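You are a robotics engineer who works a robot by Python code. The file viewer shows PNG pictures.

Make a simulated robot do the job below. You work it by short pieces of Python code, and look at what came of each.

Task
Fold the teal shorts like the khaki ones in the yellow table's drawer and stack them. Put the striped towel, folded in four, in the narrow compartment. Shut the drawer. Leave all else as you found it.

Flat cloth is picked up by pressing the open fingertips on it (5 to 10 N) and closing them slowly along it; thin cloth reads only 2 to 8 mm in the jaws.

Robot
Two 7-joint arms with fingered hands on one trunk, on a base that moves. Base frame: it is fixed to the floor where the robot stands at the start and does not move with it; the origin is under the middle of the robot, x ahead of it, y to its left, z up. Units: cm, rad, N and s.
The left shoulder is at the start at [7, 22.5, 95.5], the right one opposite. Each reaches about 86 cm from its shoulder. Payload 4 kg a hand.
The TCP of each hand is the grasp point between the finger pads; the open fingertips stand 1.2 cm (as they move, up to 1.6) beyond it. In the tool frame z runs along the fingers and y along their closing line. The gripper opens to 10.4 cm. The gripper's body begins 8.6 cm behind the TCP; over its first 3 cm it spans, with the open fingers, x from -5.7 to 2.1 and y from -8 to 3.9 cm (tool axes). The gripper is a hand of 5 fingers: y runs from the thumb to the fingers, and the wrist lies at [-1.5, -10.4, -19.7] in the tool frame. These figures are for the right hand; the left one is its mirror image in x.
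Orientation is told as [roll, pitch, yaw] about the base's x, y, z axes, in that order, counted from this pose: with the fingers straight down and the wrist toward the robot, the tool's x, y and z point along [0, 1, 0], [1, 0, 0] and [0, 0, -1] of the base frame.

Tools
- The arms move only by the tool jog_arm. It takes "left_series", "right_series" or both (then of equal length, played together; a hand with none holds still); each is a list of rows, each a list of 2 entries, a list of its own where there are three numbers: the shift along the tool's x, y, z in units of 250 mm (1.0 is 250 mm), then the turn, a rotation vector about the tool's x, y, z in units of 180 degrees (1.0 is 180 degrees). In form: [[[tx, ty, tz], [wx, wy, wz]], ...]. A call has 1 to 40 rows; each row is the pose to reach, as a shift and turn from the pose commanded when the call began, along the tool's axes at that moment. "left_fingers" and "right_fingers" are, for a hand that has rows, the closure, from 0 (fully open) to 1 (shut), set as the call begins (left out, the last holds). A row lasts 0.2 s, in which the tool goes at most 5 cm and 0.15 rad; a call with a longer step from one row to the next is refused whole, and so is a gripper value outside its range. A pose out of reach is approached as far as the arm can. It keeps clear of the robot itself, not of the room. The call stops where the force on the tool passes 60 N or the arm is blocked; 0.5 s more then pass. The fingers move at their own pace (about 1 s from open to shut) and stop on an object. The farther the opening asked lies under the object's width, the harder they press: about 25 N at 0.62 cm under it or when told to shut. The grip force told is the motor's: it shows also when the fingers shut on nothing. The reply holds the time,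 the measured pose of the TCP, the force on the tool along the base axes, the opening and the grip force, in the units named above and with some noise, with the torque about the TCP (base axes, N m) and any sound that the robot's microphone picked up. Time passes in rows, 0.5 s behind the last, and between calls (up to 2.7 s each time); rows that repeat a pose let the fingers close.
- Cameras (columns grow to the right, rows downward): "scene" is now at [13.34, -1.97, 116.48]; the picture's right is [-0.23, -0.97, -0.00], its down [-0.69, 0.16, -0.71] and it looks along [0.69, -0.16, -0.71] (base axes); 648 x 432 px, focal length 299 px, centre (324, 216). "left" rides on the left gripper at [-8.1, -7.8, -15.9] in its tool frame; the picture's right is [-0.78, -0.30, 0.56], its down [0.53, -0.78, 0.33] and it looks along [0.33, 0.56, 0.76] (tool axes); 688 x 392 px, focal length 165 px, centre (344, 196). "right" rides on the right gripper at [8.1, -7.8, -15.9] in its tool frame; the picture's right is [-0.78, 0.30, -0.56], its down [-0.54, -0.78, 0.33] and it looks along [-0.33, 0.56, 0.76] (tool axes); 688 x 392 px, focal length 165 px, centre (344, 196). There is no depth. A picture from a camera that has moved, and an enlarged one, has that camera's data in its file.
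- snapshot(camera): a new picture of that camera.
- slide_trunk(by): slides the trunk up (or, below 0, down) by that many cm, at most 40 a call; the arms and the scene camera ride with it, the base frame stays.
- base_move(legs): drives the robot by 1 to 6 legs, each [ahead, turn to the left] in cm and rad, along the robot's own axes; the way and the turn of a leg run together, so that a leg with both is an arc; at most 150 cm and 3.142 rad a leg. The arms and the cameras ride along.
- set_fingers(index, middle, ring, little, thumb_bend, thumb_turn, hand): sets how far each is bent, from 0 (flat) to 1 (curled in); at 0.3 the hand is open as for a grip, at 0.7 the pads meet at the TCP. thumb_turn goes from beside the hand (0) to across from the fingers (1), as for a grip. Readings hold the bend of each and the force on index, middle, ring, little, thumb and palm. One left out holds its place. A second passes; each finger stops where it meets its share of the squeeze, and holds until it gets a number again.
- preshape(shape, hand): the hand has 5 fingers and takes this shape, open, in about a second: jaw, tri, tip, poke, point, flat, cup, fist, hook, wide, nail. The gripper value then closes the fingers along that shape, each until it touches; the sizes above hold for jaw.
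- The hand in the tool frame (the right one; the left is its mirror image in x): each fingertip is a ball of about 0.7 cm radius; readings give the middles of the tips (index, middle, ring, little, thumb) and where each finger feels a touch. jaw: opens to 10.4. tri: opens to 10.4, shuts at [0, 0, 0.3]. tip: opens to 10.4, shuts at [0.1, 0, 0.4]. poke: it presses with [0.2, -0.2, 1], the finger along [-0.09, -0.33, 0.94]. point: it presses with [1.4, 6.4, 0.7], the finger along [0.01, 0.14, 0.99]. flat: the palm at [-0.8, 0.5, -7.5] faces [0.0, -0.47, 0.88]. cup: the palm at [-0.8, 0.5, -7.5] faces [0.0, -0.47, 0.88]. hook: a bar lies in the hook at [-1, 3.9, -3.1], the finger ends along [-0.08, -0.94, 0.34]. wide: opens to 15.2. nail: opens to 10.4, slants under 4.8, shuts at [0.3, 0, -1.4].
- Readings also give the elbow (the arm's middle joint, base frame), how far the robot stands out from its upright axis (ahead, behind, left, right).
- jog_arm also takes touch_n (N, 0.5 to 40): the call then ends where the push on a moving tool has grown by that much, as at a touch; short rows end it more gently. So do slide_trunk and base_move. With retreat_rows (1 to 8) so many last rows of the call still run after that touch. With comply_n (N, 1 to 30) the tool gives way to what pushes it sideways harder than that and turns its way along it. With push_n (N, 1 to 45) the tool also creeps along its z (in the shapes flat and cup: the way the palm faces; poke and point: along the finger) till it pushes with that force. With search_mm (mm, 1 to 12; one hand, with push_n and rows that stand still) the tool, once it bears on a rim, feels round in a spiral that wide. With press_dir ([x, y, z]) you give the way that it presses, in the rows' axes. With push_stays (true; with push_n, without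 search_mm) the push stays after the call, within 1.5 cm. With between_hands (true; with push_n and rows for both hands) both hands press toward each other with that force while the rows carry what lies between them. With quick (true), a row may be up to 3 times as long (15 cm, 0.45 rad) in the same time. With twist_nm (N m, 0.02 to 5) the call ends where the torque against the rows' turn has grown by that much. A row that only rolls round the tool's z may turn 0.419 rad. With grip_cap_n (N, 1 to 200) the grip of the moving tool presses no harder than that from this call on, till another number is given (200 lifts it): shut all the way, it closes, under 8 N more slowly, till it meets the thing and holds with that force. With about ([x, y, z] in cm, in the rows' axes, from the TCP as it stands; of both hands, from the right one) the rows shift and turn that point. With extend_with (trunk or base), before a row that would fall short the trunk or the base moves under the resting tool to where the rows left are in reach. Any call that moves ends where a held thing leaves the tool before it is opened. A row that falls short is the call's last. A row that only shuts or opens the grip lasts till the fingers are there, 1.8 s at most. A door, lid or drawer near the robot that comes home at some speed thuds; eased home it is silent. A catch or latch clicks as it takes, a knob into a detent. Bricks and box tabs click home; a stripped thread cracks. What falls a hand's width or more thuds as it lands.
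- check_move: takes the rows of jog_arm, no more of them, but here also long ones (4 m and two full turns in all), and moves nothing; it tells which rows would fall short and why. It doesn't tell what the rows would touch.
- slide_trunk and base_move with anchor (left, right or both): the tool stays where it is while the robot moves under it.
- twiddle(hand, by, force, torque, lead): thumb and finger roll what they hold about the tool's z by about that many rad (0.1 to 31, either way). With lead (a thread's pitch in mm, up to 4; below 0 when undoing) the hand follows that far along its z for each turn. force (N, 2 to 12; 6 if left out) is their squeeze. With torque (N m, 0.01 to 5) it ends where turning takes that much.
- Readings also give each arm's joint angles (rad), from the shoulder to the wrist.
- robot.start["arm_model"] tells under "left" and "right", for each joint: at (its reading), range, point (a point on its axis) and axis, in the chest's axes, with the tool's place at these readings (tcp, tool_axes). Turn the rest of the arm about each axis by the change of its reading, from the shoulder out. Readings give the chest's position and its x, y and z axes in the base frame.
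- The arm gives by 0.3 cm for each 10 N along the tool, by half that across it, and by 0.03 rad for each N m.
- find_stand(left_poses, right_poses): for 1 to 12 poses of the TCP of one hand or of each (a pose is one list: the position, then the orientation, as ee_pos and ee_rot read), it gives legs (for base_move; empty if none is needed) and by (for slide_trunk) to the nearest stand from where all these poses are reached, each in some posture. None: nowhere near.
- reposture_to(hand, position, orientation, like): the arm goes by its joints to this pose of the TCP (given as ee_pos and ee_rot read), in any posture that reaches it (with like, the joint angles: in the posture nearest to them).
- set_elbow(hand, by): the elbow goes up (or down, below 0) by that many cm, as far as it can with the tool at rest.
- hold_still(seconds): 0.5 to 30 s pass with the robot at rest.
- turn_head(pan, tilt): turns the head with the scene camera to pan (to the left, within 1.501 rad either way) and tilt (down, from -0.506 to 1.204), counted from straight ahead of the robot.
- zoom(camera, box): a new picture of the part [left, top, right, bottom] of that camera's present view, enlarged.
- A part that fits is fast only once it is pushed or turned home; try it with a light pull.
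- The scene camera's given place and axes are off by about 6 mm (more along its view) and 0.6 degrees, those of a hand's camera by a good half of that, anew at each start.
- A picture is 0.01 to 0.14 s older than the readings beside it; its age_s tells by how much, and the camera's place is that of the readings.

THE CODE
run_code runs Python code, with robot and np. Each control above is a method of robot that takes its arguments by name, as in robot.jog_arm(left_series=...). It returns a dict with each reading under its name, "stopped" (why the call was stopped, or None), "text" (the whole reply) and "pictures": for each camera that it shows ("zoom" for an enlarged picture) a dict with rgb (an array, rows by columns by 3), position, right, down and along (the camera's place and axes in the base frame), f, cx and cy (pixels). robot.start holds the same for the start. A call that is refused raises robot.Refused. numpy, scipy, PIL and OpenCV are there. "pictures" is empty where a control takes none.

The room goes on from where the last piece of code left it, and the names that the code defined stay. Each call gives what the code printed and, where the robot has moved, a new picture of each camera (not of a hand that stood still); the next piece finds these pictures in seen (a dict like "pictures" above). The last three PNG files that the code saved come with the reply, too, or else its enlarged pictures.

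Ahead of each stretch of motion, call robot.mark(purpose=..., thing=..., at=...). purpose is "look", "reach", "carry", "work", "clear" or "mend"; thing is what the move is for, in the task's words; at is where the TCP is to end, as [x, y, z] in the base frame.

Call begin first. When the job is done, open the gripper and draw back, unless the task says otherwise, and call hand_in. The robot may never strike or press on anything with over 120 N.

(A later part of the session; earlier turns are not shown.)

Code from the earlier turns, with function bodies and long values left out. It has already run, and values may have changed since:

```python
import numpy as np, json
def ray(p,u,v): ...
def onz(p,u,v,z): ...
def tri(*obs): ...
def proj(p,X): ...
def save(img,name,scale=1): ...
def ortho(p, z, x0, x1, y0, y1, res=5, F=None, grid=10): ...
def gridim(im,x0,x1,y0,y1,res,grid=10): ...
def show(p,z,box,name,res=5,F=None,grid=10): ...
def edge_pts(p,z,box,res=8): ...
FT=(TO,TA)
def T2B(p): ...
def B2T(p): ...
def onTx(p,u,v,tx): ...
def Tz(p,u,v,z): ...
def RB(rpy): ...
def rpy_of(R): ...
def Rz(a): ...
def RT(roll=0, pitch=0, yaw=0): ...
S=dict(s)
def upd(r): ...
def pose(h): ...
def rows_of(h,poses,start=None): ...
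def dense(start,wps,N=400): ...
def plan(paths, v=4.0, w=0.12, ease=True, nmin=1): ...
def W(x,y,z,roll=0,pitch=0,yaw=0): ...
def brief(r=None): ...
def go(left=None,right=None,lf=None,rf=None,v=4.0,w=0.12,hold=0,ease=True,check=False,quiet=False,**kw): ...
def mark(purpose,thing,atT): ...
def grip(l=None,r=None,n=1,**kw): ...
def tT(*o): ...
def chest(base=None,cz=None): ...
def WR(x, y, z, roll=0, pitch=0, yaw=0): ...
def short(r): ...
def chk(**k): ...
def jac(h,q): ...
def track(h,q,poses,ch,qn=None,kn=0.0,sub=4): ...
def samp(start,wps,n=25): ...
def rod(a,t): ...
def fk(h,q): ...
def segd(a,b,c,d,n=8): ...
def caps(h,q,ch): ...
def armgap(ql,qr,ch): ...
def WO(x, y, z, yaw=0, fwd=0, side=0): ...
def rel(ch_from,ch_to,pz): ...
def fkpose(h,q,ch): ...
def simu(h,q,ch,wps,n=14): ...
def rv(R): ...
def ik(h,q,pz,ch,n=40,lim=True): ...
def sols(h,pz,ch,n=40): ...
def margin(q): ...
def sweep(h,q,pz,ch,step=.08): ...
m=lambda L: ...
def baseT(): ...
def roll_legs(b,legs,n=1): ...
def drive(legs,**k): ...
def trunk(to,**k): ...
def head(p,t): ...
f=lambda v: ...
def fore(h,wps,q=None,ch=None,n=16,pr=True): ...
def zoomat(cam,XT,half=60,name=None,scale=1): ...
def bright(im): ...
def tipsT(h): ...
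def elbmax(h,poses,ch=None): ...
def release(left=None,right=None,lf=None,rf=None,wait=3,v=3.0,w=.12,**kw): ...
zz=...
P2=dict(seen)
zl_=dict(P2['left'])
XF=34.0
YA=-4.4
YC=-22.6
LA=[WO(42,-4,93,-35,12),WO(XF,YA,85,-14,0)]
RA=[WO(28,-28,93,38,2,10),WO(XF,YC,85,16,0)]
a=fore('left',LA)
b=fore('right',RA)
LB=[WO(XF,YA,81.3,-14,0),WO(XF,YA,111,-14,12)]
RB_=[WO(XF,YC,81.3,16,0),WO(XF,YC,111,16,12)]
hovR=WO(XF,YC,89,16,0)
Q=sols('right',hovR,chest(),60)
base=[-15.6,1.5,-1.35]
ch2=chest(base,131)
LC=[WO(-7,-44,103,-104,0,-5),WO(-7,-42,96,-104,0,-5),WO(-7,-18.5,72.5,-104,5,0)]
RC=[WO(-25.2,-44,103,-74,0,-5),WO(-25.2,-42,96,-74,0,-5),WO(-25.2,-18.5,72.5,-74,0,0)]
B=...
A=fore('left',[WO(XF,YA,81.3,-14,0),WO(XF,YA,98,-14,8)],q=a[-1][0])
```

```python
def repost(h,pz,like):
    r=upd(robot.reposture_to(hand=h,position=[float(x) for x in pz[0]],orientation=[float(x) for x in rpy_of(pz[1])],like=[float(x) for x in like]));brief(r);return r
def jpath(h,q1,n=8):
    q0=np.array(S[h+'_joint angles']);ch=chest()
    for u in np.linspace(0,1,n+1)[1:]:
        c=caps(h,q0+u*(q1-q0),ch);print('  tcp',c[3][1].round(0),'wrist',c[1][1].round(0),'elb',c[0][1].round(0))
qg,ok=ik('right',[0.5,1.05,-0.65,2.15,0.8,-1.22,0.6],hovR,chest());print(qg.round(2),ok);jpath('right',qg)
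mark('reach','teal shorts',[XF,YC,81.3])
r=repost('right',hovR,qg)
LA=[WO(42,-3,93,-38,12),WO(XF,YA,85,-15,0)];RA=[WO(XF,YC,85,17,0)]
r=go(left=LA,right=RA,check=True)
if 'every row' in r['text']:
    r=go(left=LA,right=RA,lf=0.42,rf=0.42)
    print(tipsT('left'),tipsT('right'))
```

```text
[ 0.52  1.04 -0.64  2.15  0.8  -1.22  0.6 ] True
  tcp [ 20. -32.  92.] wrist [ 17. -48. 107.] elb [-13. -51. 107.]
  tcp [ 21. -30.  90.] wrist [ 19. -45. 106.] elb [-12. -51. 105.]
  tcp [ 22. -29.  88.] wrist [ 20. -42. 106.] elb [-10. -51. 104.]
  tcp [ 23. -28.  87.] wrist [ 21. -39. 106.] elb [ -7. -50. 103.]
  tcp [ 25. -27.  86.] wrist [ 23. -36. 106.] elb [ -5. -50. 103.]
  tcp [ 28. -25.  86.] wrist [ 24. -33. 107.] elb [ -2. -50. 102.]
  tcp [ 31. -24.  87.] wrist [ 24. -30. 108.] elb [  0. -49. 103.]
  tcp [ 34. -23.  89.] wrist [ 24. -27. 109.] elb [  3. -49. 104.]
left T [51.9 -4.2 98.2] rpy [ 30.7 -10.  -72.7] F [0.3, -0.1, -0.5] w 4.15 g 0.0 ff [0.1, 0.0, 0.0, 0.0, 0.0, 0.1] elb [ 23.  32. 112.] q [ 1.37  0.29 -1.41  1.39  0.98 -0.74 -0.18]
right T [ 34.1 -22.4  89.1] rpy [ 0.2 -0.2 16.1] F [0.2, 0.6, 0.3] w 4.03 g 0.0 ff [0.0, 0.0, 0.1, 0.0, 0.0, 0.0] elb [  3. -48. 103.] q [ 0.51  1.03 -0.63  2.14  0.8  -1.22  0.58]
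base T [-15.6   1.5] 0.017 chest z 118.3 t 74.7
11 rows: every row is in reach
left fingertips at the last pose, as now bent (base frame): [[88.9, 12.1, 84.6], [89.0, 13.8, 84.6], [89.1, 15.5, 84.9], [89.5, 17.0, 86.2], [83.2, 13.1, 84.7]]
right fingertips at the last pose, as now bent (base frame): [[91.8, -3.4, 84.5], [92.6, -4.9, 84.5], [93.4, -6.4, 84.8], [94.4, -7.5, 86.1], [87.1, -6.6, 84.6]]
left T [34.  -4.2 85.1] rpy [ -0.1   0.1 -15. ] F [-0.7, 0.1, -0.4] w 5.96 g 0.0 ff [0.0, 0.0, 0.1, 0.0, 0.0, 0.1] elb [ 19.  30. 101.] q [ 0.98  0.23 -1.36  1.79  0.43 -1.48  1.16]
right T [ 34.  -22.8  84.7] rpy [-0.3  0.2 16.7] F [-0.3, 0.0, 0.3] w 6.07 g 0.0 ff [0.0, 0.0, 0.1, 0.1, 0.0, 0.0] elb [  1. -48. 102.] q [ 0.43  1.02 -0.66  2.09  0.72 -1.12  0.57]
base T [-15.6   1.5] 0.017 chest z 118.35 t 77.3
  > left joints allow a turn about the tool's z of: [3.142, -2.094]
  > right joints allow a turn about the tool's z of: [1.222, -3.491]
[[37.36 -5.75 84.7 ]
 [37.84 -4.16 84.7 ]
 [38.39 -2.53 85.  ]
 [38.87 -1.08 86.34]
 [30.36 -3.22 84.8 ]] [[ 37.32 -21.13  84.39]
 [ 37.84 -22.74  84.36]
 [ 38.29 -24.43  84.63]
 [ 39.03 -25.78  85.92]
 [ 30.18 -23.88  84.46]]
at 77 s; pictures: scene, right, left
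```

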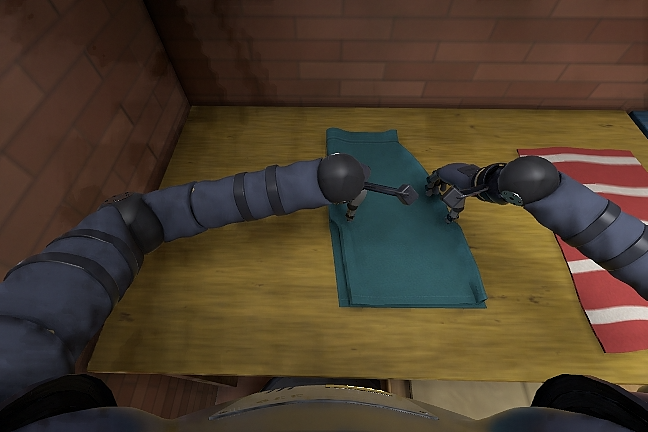

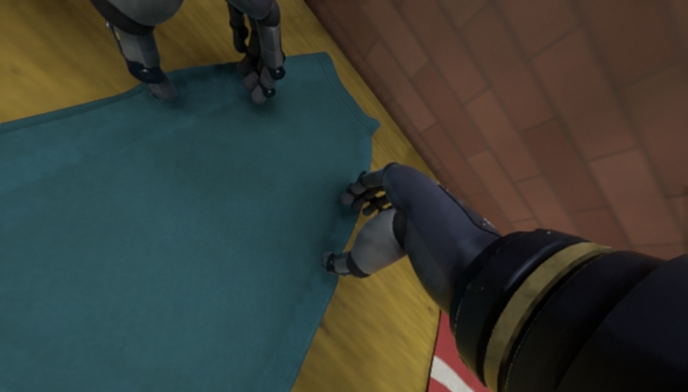

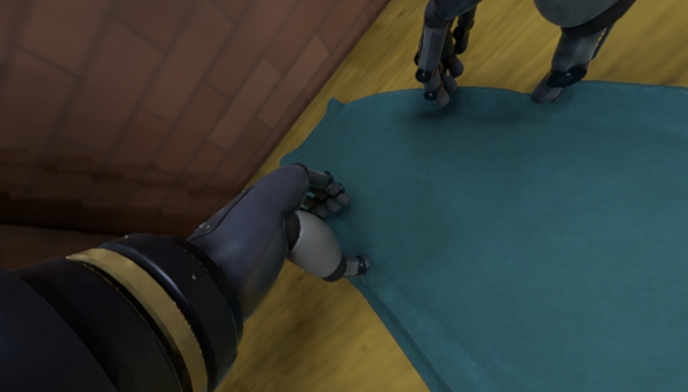

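```python
r=go(left=[WO(XF,YA,82.6,-15,0),WO(XF,YA,80.6,-15,0)],right=[WO(XF,YC,82.6,17,0),WO(XF,YC,80.6,17,0)],v=0.7,ease=False,touch_n=4)
r=grip(l=0.42,r=0.42,n=5,push_n=8)
print(tipsT('left'),tipsT('right'))
r=grip(l=1.0,r=1.0,n=9,push_n=8,grip_cap_n=7)
print(tipsT('left'),tipsT('right'))
zz=zoomat('left',[34,-20,82],60,'a.png',1.3);zz=zoomat('right',[34,-5,82],60,'b.png',1.3)
```

```text
STOPPED: stopped in row 7 (left hand): the force on the tool changed by as much as was asked; the commanded pose now lies on the row's line, as far along as the tool got
left T [34.  -4.5 81.5] rpy [ -0.1   0.  -15.1] F [0.1, -0.1, 1.6] w 6.05 g 0.1 ff [0.0, 0.1, 0.1, 0.0, 0.1, 0.1] elb [18. 30. 99.] q [ 0.93  0.22 -1.39  1.74  0.37 -1.4   1.16]
right T [ 33.9 -22.5  81.7] rpy [ 0.1  0.  17. ] F [0.3, 0.4, 0.3] w 6.14 g 0.1 ff [0.0, 0.0, 0.1, 0.0, 0.0, 0.0] elb [  1. -48. 101.] q [ 0.38  0.99 -0.69  2.04  0.67 -1.05  0.56]
base T [-15.6   1.5] 0.017 chest z 118.31 t 79.5
  > left joints allow a turn about the tool's z of: [2.967, -1.92]
  > right joints allow a turn about the tool's z of: [1.222, -3.491]
  > stopped in row 7 (left hand): the force on the tool changed by as much as was asked; the commanded pose now lies on the row's line, as far along as the tool got
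left T [34.  -4.6 81.5] rpy [ -0.2  -0.3 -15.2] F [1.3, 0.6, 7.8] w 5.98 g 0.0 ff [0.0, 0.0, 0.1, 0.0, 0.0, 0.1] elb [18. 30. 99.] q [ 0.93  0.22 -1.39  1.73  0.36 -1.4   1.16]
right T [ 33.9 -22.7  81.5] rpy [-0.2 -0.3 17.2] F [-0.8, -0.8, 7.6] w 5.96 g 0.0 ff [0.0, 0.0, 0.1, 0.1, 0.0, 0.0] elb [  1. -48. 101.] q [ 0.38  0.99 -0.69  2.03  0.66 -1.04  0.56]
base T [-15.6   1.5] 0.017 chest z 118.33 t 81.1
  > left joints allow a turn about the tool's z of: [2.793, -1.047]
  > right joints allow a turn about the tool's z of: [1.222, -3.491]
[[37.36 -6.11 81.17]
 [37.84 -4.52 81.17]
 [38.4  -2.9  81.47]
 [38.88 -1.44 82.81]
 [30.36 -3.55 81.23]] [[ 37.27 -21.    81.16]
 [ 37.72 -22.63  81.13]
 [ 38.34 -24.1   81.68]
 [ 39.02 -25.64  82.69]
 [ 30.18 -23.84  81.25]]
left T [34.  -4.8 81.6] rpy [ -0.5  -0.2 -15.3] F [2.3, -3.7, 7.1] w 1.62 g 0.0 ff [0.0, 0.1, 0.0, 0.0, 0.0, 0.1] elb [18. 30. 99.] q [ 0.93  0.22 -1.39  1.73  0.37 -1.4   1.16]
right T [ 33.9 -22.2  81.6] rpy [ 0.3 -0.5 17.3] F [-0.7, 4.1, 7.7] w 1.17 g 0.1 ff [0.1, 0.0, 0.1, 0.0, 0.1, 0.0] elb [  1. -48. 101.] q [ 0.38  0.99 -0.69  2.03  0.66 -1.04  0.55]
base T [-15.6   1.5] 0.017 chest z 118.32 t 83.4
  > left joints allow a turn about the tool's z of: [2.793, -1.047]
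  > right joints allow a turn about the tool's z of: [1.222, -3.491]
[[35.26 -5.82 81.08]
 [35.55 -4.25 81.33]
 [35.09 -2.16 81.55]
 [35.56 -0.76 82.86]
 [31.9  -4.16 81.32]] [[ 34.88 -21.38  81.16]
 [ 35.28 -22.91  81.15]
 [ 35.24 -24.61  81.47]
 [ 35.97 -26.    82.76]
 [ 31.97 -22.85  81.24]]
at 84 s; pictures: scene, right, left, a.png, b.png
```

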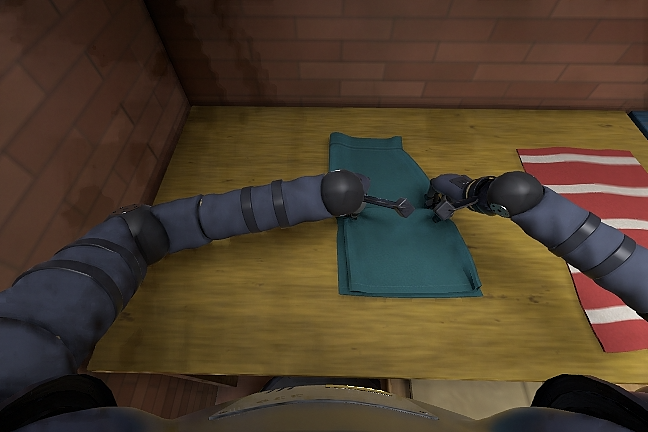

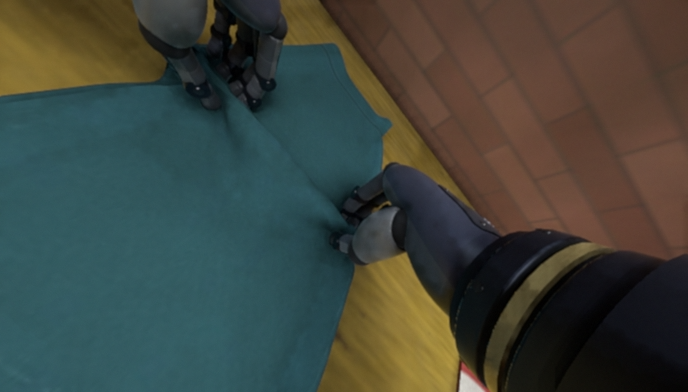

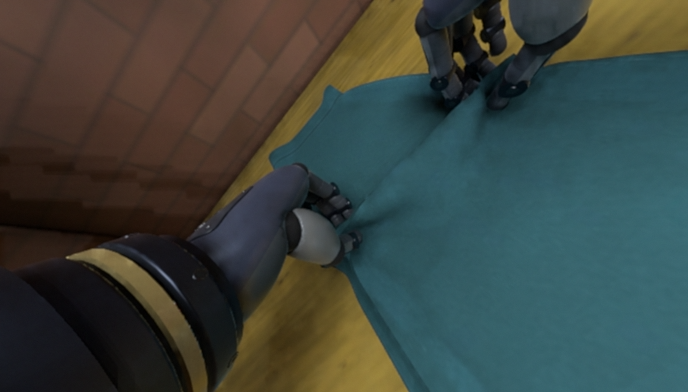

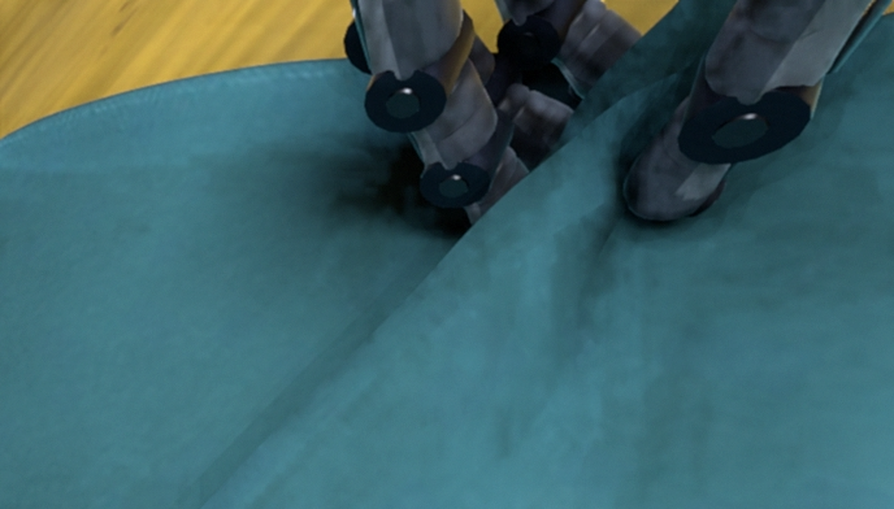

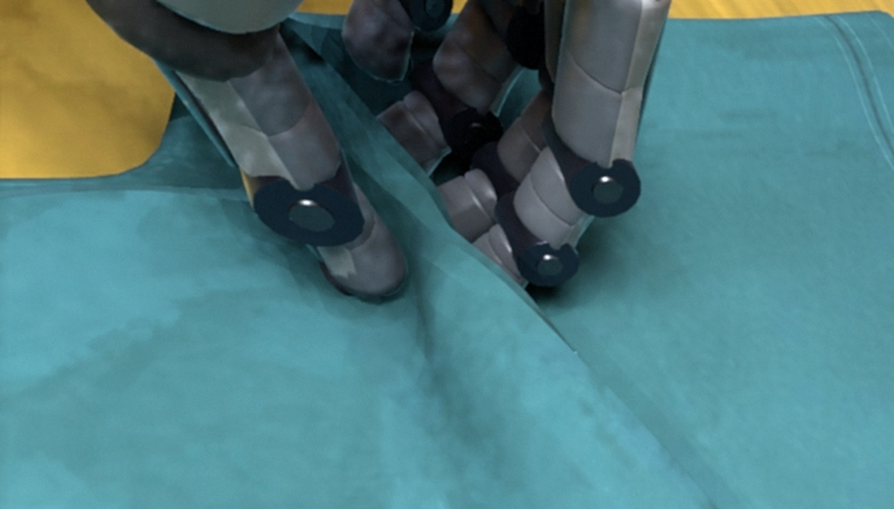

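```python
r=grip(l=1.0,r=1.0,n=4,push_n=7,grip_cap_n=14)
print(tipsT('left'),tipsT('right'))
mark('work','teal shorts',[XF,YC,111])
r=go(left=[WO(XF-.3,YA,95,-15,5)],right=[WO(XF-.3,YC,95,17,5)],v=2.0)
zz=zoomat('scene',[34,-13,86],100,'a.png',1.4)
```

```text
left T [34.  -4.8 81.6] rpy [ -0.4  -0.3 -15.4] F [0.9, -2.1, 7.1] w 0.76 g 13.9 ff [0.1, 0.0, 0.0, 0.0, 0.0, 0.0] elb [18. 30. 99.] q [ 0.93  0.22 -1.39  1.73  0.36 -1.4   1.16]
right T [ 33.9 -22.4  81.8] rpy [ 0.2 -0.3 17.2] F [-1.4, 2.8, 8.0] w 0.06 g 14.0 ff [0.0, 0.1, 0.0, 0.0, 0.0, 0.0] elb [  1. -47. 101.] q [ 0.38  0.99 -0.69  2.04  0.66 -1.04  0.55]
base T [-15.6   1.5] 0.017 chest z 118.33 t 85.8
  > left joints allow a turn about the tool's z of: [2.793, -1.047]
  > right joints allow a turn about the tool's z of: [1.222, -3.491]
[[34.86 -5.67 81.32]
 [35.25 -4.05 81.28]
 [35.17 -2.29 81.56]
 [35.72 -0.82 82.81]
 [32.96 -4.67 81.43]] [[ 34.33 -21.77  81.28]
 [ 34.77 -23.21  81.28]
 [ 34.83 -25.06  81.63]
 [ 35.29 -26.28  82.96]
 [ 32.47 -22.64  81.43]]
left T [33.7 -4.5 94.5] rpy [  1.4  -4.5 -15. ] F [1.6, -5.9, -2.1] w 0.41 g 13.6 ff [0.0, 0.1, 0.0, 0.0, 0.0, 0.0] elb [ 21.  29. 104.] q [ 1.1   0.2  -1.27  1.93  0.48 -1.67  1.15]
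right T [ 33.8 -22.6  94.3] rpy [-1.2 -4.2 17.1] F [-1.2, 6.3, -1.1] w 0.01 g 14.1 ff [0.0, 0.0, 0.0, 0.1, 0.1, 0.0] elb [  2. -49. 105.] q [ 0.55  1.08 -0.56  2.24  0.85 -1.26  0.6 ]
base T [-15.6   1.5] 0.017 chest z 118.21 t 88.1
  > left joints allow a turn about the tool's z of: [3.84, -1.745]
  > right joints allow a turn about the tool's z of: [2.094, -3.665]
at 88 s; pictures: scene, right, left, a.png
```

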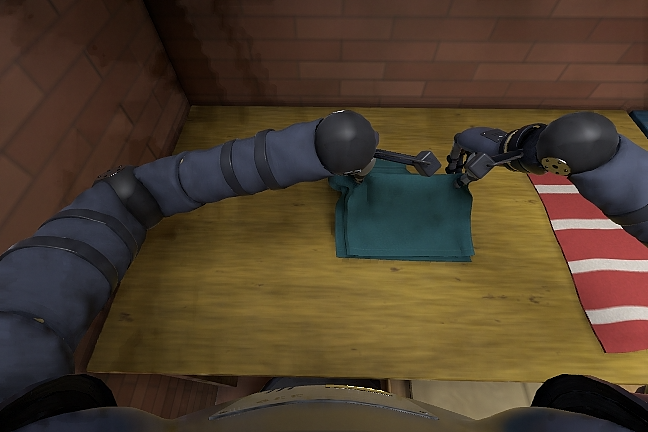

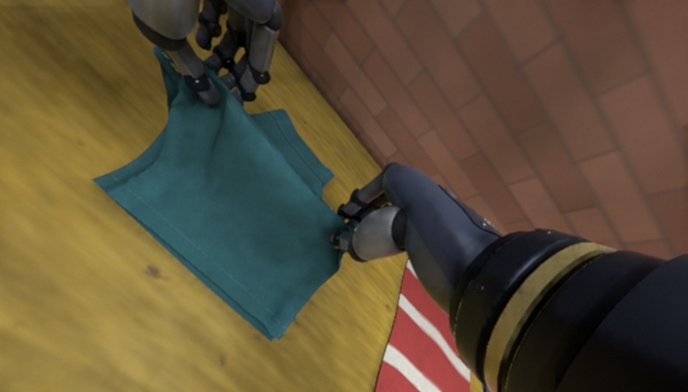

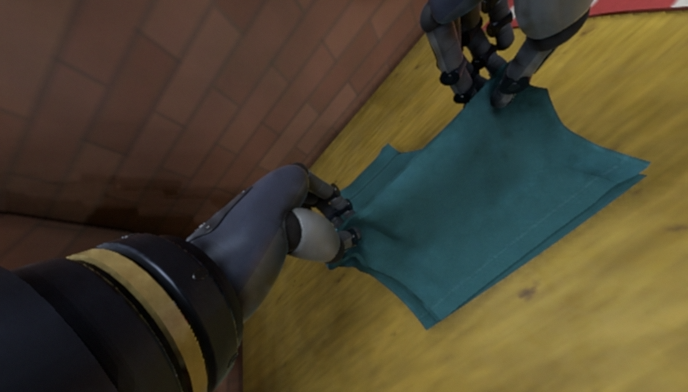

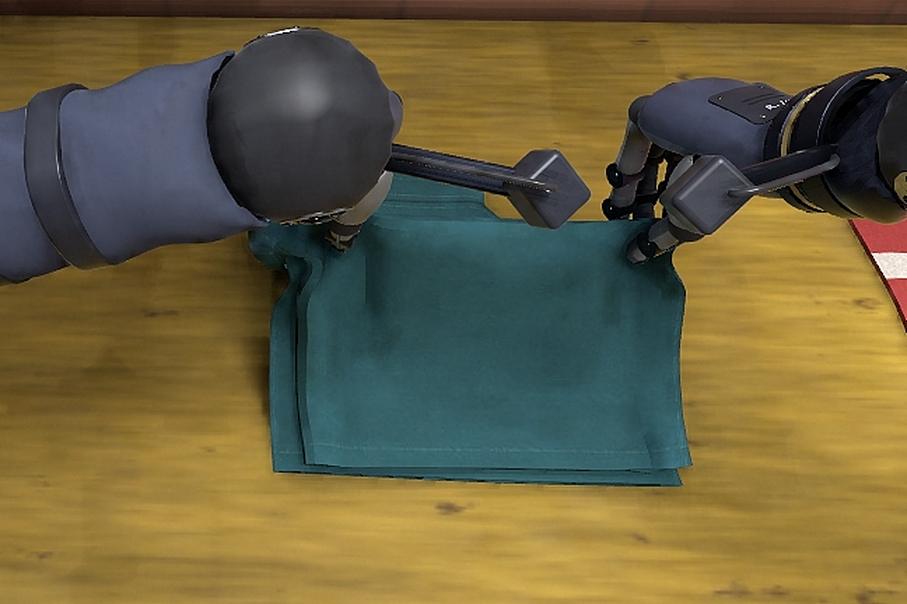

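```python
mark('carry','teal shorts',[-7,-18.5,72.5])
r=go(left=[WO(XF-.3,YA-.35,98.5,-15,6)],right=[WO(XF-.3,YC+.35,98.5,17,6)],v=2.0,ease=False,quiet=True)
r=trunk(131)
r=drive([[0,-1.37]])
r=head(0.0,1.15)
```

```text
left T [ 33.8  -4.5 111.1] rpy [  1.6  -5.9 -14.8] F [1.2, -1.9, -1.9] w 0.4 g 14.0 ff [0.0, 0.1, 0.1, 0.0, 0.0, 0.0] elb [ 22.  28. 119.] q [ 1.16  0.18 -1.22  1.95  0.52 -1.74  1.14]
right T [ 33.7 -22.3 111.3] rpy [-2.  -5.8 17.1] F [-0.2, 0.2, -1.2] w 0.01 g 14.7 ff [0.1, 0.1, 0.0, 0.0, 0.0, 0.0] elb [  4. -49. 119.] q [ 0.64  1.08 -0.53  2.27  0.91 -1.35  0.61]
base T [-15.6   1.5] 0.017 chest z 131.06 t 91.5
left T [-12.  -47.7 111.3] rpy [  1.7  -5.8 -93.9] F [-1.2, -1.4, -1.1] w 0.21 g 13.8 ff [0.1, 0.1, 0.0, 0.0, 0.0, 0.0] elb [ 18. -30. 119.] q [ 1.16  0.18 -1.22  1.95  0.52 -1.74  1.14]
right T [-29.4 -51.1 111.4] rpy [ -1.9  -5.9 -62.4] F [1.9, 0.4, -0.5] w 0.01 g 14.4 ff [0.0, 0.0, 0.0, 0.1, 0.0, 0.0] elb [-62. -27. 119.] q [ 0.65  1.08 -0.53  2.27  0.91 -1.36  0.61]
base T [-15.    1.7] -1.37 chest z 130.92 t 96.0
at 97 s; pictures: scene, right, left
```

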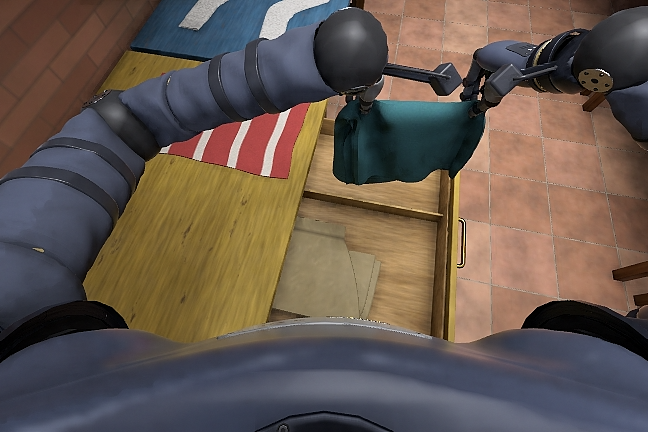

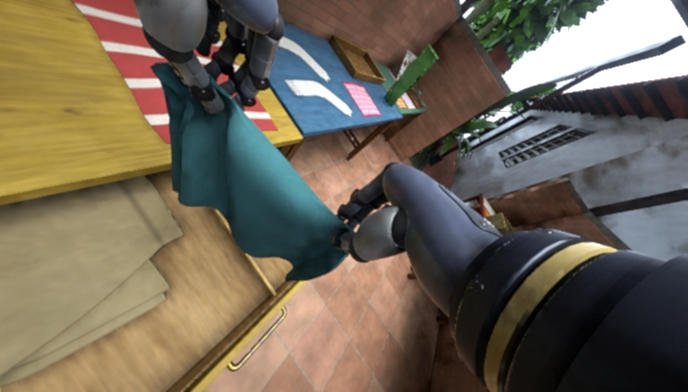

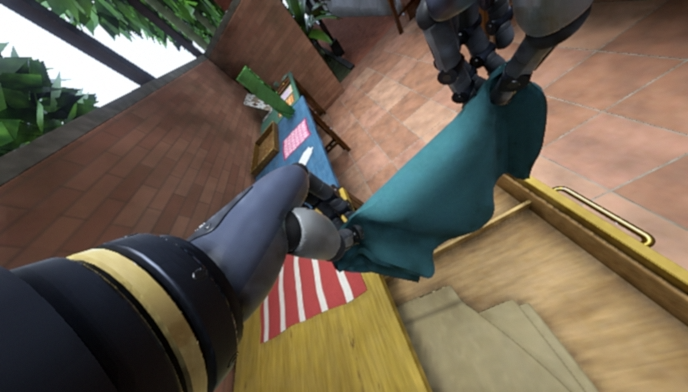

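```python
P3=dict(seen)
zz=robot.zoom(camera='scene',box=[230,80,530,330])['pictures']['zoom'];zz['rgb']=bright(zz['rgb'])
save(zz['rgb'],'a.png',1.5)
show(zz,69.4,(-48,8,-80,-8),'o1.png',res=12,F=FT,grid=5)
p=dict(P3['right']);p['rgb']=bright(p['rgb']);show(p,69.4,(-48,8,-80,-8),'o2.png',res=12,F=FT,grid=5)
print(tT((P3['scene'],353,184),(P3['left'],432,279),(P3['right'],182,203)))
```

```text
(array([-13.4, -42.6,  92.5]), [0.96, 0.86, 0.32])
at 100 s; pictures: a.png, o1.png, o2.png
```

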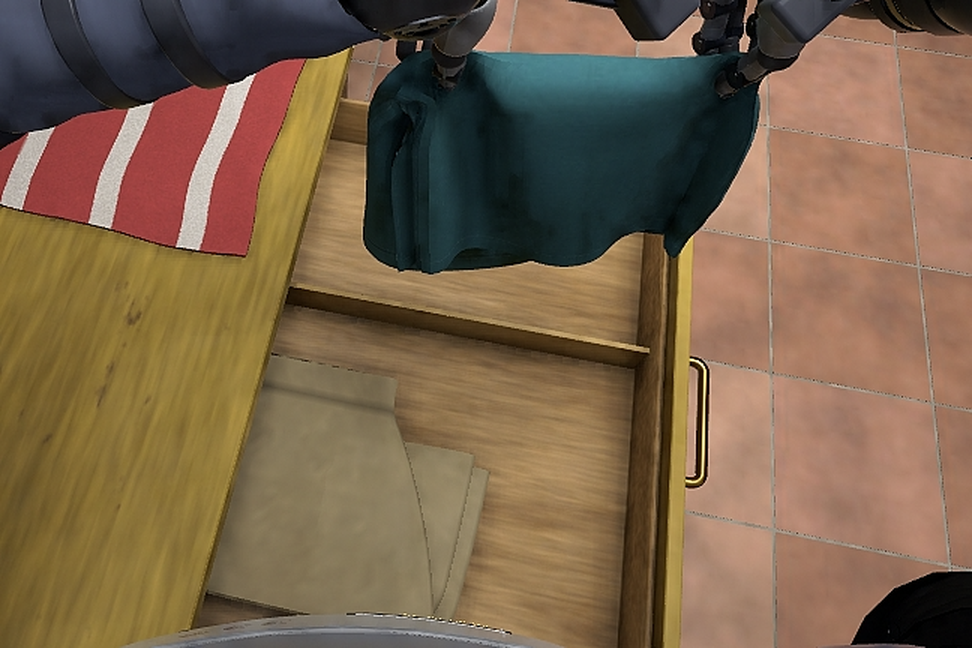

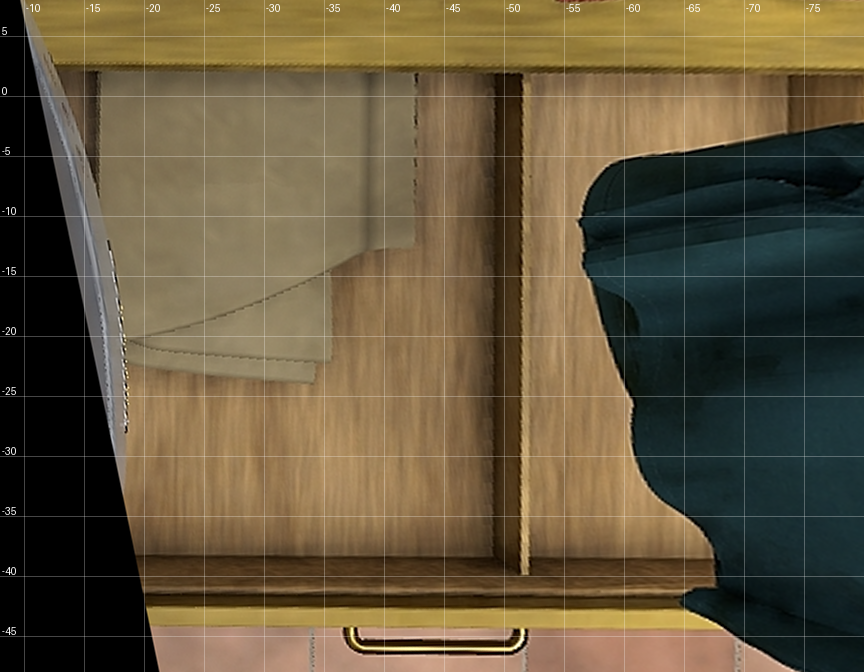

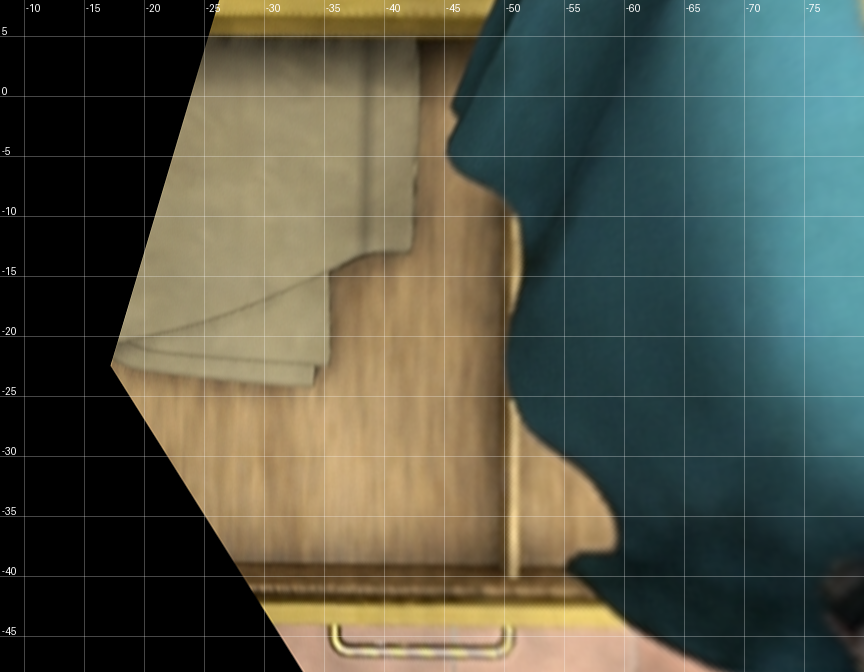

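```python
XA=-7.4;XC=XA-17.7
pts=[(-46,97),(-43,91.5),(-33,84),(-24,77),(-18.8,73.2)]
LC=[WO(XA,y,z,-105,f,sd) for (y,z),f,sd in zip(pts,(2,3,5,6,6),(-5,-5,-4,-2,0))]
RC=[WO(XC,y,z,-73.5,f,sd) for (y,z),f,sd in zip(pts,(2,3,5,6,6),(-5,-5,-4,-2,0))]
C=fore('left',LC,n=24);D=fore('right',RC,n=24);print(min(armgap(x[0],y[0],chest()) for x,y in zip(C,D)),armgap(S['left_joint angles'],S['right_joint angles'],chest()))
r=go(left=LC,right=RC,v=2.2,check=True)
if 'every row' in r['text']:
    r=go(left=LC,right=RC,v=2.2)
    zz=zoomat('scene',[-14,-30,71],80,'a.png',1.5)
```

```text
left err 0.0 marg 0.33 q end [ 0.35  0.51 -1.81  1.88 -0.42 -1.27  1.41] elb zmin 102.7 ymax -7.3
    [[24, -25, 114], [25, -21, 111], [25, -18, 108], [25, -14, 106], [25, -10, 104], [24, -7, 103]]
right err 0.0 marg 0.2 q end [-0.46  0.73 -0.98  1.97 -0.8  -0.85  1.54] elb zmin 107.4 ymax -3.8
    [[-59, -25, 113], [-59, -21, 110], [-60, -16, 109], [-60, -11, 108], [-59, -7, 108], [-58, -4, 107]]
0.39111384534067817 0.38712913693341466
26 rows: every row is in reach
left fingertips at the last pose, as now bent (base frame): [[47.8, -10.6, 72.4], [49.5, -10.3, 72.6], [51.1, -9.9, 73.3], [52.5, -10.1, 74.6], [48.0, -8.7, 72.7]]
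right fingertips at the last pose, as now bent (base frame): [[31.7, -13.1, 72.9], [30.2, -13.9, 72.5], [28.4, -14.2, 72.9], [27.2, -15.1, 74.0], [30.1, -11.8, 72.9]]
left T [ -7.6 -18.8  73. ] rpy [   5.7    1.4 -105.1] F [-1.2, -0.9, -0.3] w 0.11 g 14.2 ff [0.0, 0.0, 0.1, 0.1, 0.0, 0.0] elb [ 24.  -7. 103.] q [ 0.34  0.5  -1.81  1.87 -0.43 -1.26  1.41]
right T [-25.3 -18.8  73.1] rpy [  5.7  -1.9 -73.5] F [0.8, -0.4, -0.3] w 0.01 g 13.8 ff [0.1, 0.0, 0.0, 0.0, 0.0, 0.0] elb [-58.  -4. 107.] q [-0.47  0.72 -0.98  1.96 -0.81 -0.84  1.54]
base T [-15.    1.7] -1.37 chest z 130.97 t 105.3
  > left joints allow a turn about the tool's z of: [1.571, -1.92]
  > right joints allow a turn about the tool's z of: [1.92, -2.094]
at 106 s; pictures: scene, right, left, a.png
```

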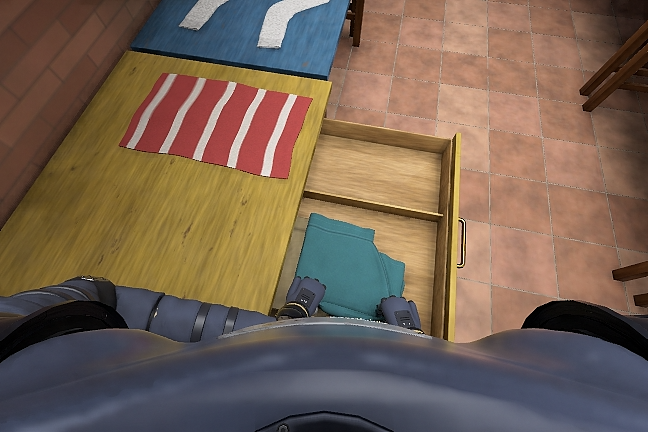

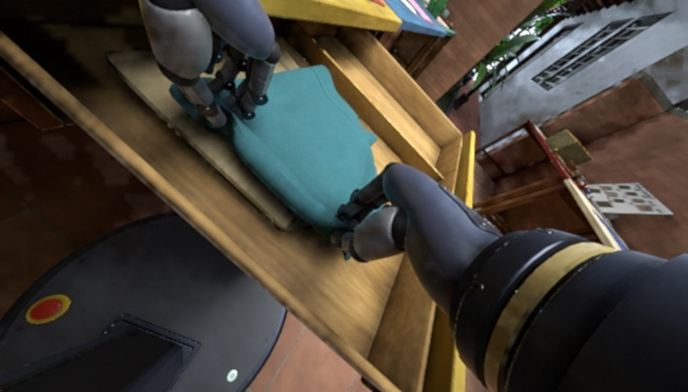

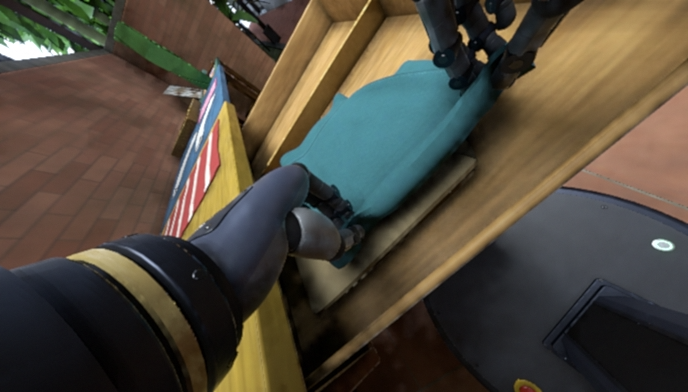

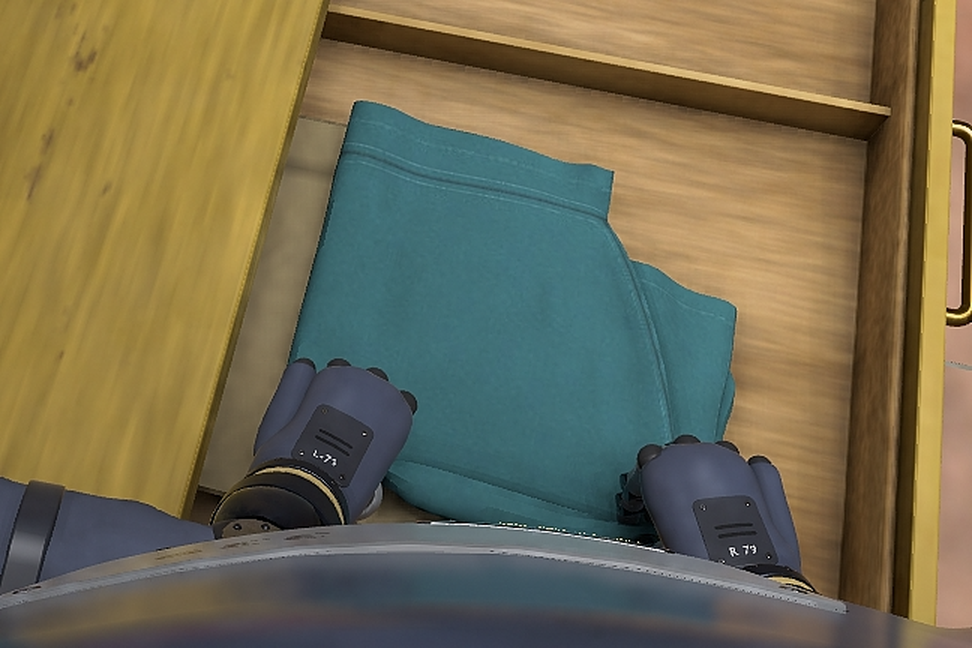

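```python
zz['rgb']=bright(zz['rgb']);show(zz,71.5,(-40,8,-54,-8),'o1.png',res=16,F=FT,grid=5)
a_=zoomat('left',[-12,-18,71],90,'b.png',1.4);b_=zoomat('right',[-14,-18,71],110,'c.png',1.4)
```

```text
at 106 s; pictures: o1.png, b.png, c.png
```

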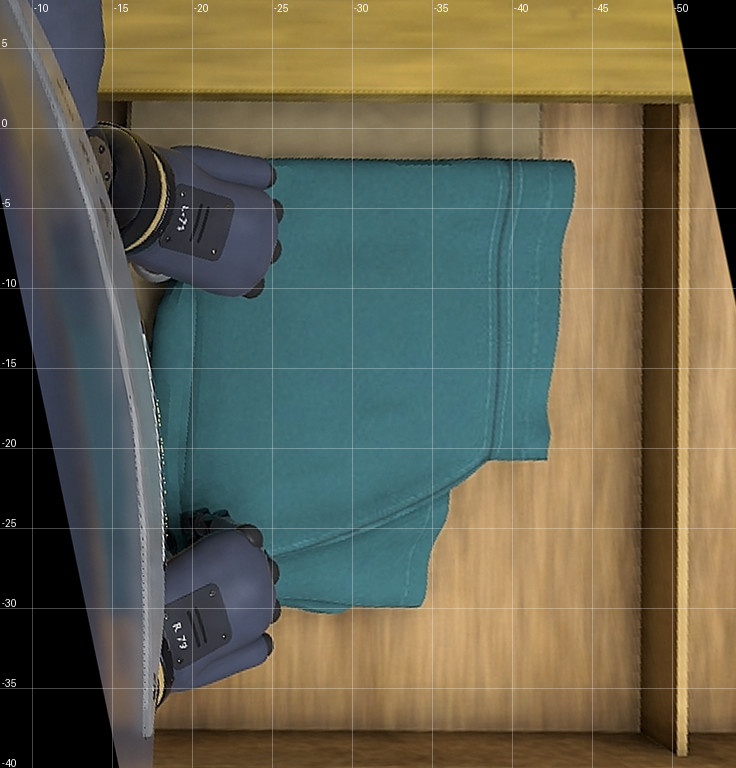

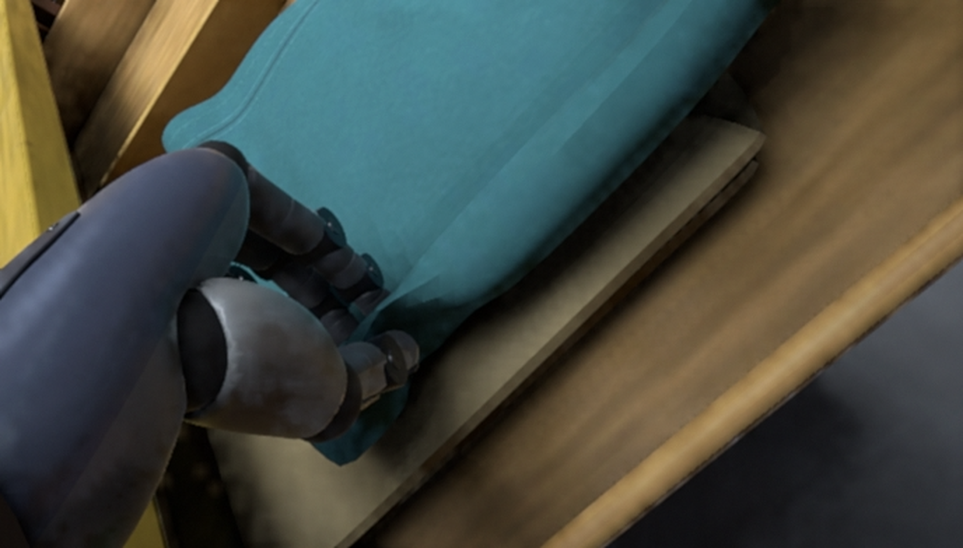

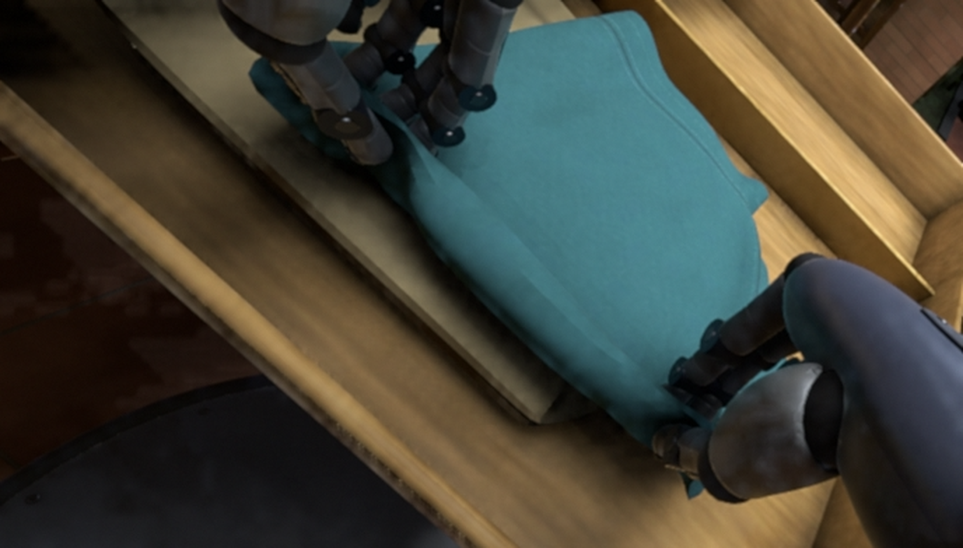

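```python
LL=[WO(-7.6,-18.6,80,-105,6,0),WO(-4,-17,92,-100,6,-5),WO(10,-20,102,-90,5,-15)]
RR=[WO(-25.3,-18.6,77,-74,6,0),WO(-24,-20.5,80,-76,6,0),WO(-20,-24,81,-80,6,0)]
C=fore('left',LL);D=fore('right',RR)
r=go(left=LL,right=RR,check=True)
if 'every row' in r['text']:
    mark('clear','teal shorts',[-20,-24,81])
    r=release(left=LL,right=RR,lf=0.62,rf=0.62,grip_cap_n=200,v=3.5)
    zz=zoomat('scene',[-14,-30,71],80,'a.png',1.5)
    zz['rgb']=bright(zz['rgb']);show(zz,71.5,(-40,8,-54,-8),'o1.png',res=16,F=FT,grid=5)
```

```text
left err 10.7 marg 0.01 q end [ 1.17  0.96 -2.55  2.5  -0.6  -1.55  1.95] elb zmin 103.0 ymax -6.4
    [[25, -8, 104], [26, -7, 104], [27, -9, 105], [27, -19, 111], [28, -22, 116], [38, -13, 122]]
right err 0.0 marg 0.29 q end [-0.35  0.61 -0.95  2.2  -0.56 -1.16  1.29] elb zmin 104.3 ymax -3.6
    [[-59, -4, 108], [-60, -4, 109], [-59, -4, 108], [-58, -5, 107], [-56, -5, 105], [-55, -5, 104]]
12 rows: left hand would fall short: row 6, 7, 8, 9, 10, 11, 12 (row 6: the arm would meet the robot's body; short by 1.6 cm and 0.017 rad; the last pose is in reach with the trunk moved by -40.0 cm; with extend_with the robot looks for a place from which the rows are in reach)
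left fingertips at the last pose, as now bent (base frame): [[65.5, -8.5, 101.8], [67.1, -7.7, 101.8], [68.5, -6.8, 102.3], [69.9, -6.3, 103.6], [65.2, -6.6, 101.5]]
right fingertips at the last pose, as now bent (base frame): [[37.9, -17.3, 80.7], [36.4, -17.9, 80.3], [34.6, -18.0, 80.8], [33.2, -18.8, 81.8], [36.5, -15.8, 80.7]]
at 106 s; pictures: scene
```

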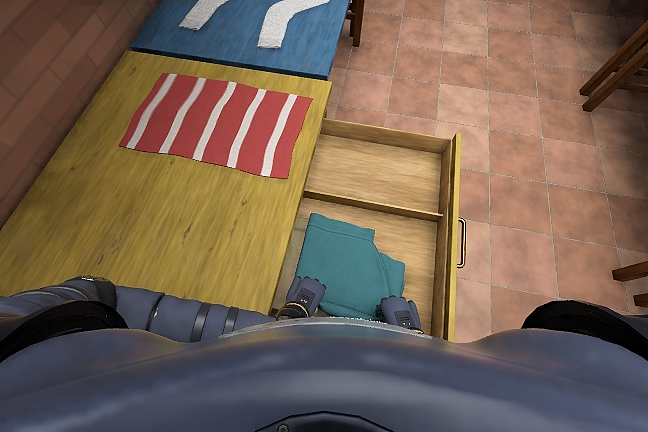

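```python
LL=[WO(-7.6,-18.8,78,-105,6,0),WO(-6.5,-23,85,-102,6,-5),WO(2,-29,91,-95,4,-12),WO(15,-33,94,-82,4,-15)]
C=fore('left',LL)
r=go(left=LL,right=RR,check=True)
if 'every row' in r['text']:
    mark('clear','teal shorts',[-20,-24,81])
    r=release(left=LL,right=RR,lf=0.62,rf=0.62,grip_cap_n=200,v=3.5)
    zz=zoomat('scene',[-14,-30,71],80,'a.png',1.5)
    zz['rgb']=bright(zz['rgb']);show(zz,71.5,(-40,8,-54,-8),'o1.png',res=16,F=FT,grid=5)
```

```text
left err 0.0 marg 0.1 q end [ 0.61  1.19 -1.46  2.39 -0.22 -1.17  1.55] elb zmin 103.0 ymax -2.7
    [[25, -8, 104], [26, -9, 105], [31, -9, 109], [35, -7, 113], [38, -4, 118], [39, -3, 120]]
12 rows: every row is in reach
left fingertips at the last pose, as now bent (base frame): [[73.2, -20.3, 93.8], [74.6, -19.3, 93.8], [75.9, -18.2, 94.2], [77.3, -17.4, 95.4], [72.6, -18.5, 93.5]]
right fingertips at the last pose, as now bent (base frame): [[37.9, -17.3, 80.7], [36.4, -17.9, 80.3], [34.6, -18.0, 80.8], [33.2, -18.8, 81.8], [36.5, -15.8, 80.7]]
left T [ 15.2 -33.   94. ] rpy [  2.  -15.2 -81.8] F [0.4, -1.4, -0.1] w 3.79 g 0.0 ff [0.0, 0.0, 0.0, 0.0, 0.0, 0.1] elb [ 39.  -2. 120.] q [ 0.58  1.19 -1.43  2.38 -0.22 -1.16  1.54]
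right T [-19.8 -24.   81.1] rpy [  5.8  -0.9 -79.9] F [0.2, -0.2, 0.7] w 4.05 g 0.2 ff [0.0, 0.0, 0.0, 0.1, 0.0, 0.0] elb [-55.  -5. 104.] q [-0.35  0.61 -0.96  2.19 -0.56 -1.16  1.28]
base T [-15.    1.7] -1.37 chest z 131.13 t 110.0
  > left joints allow a turn about the tool's z of: [0.873, -1.047]
  > right joints allow a turn about the tool's z of: [1.396, -1.92]
at 110 s; pictures: scene, right, left, a.png, o1.png
```

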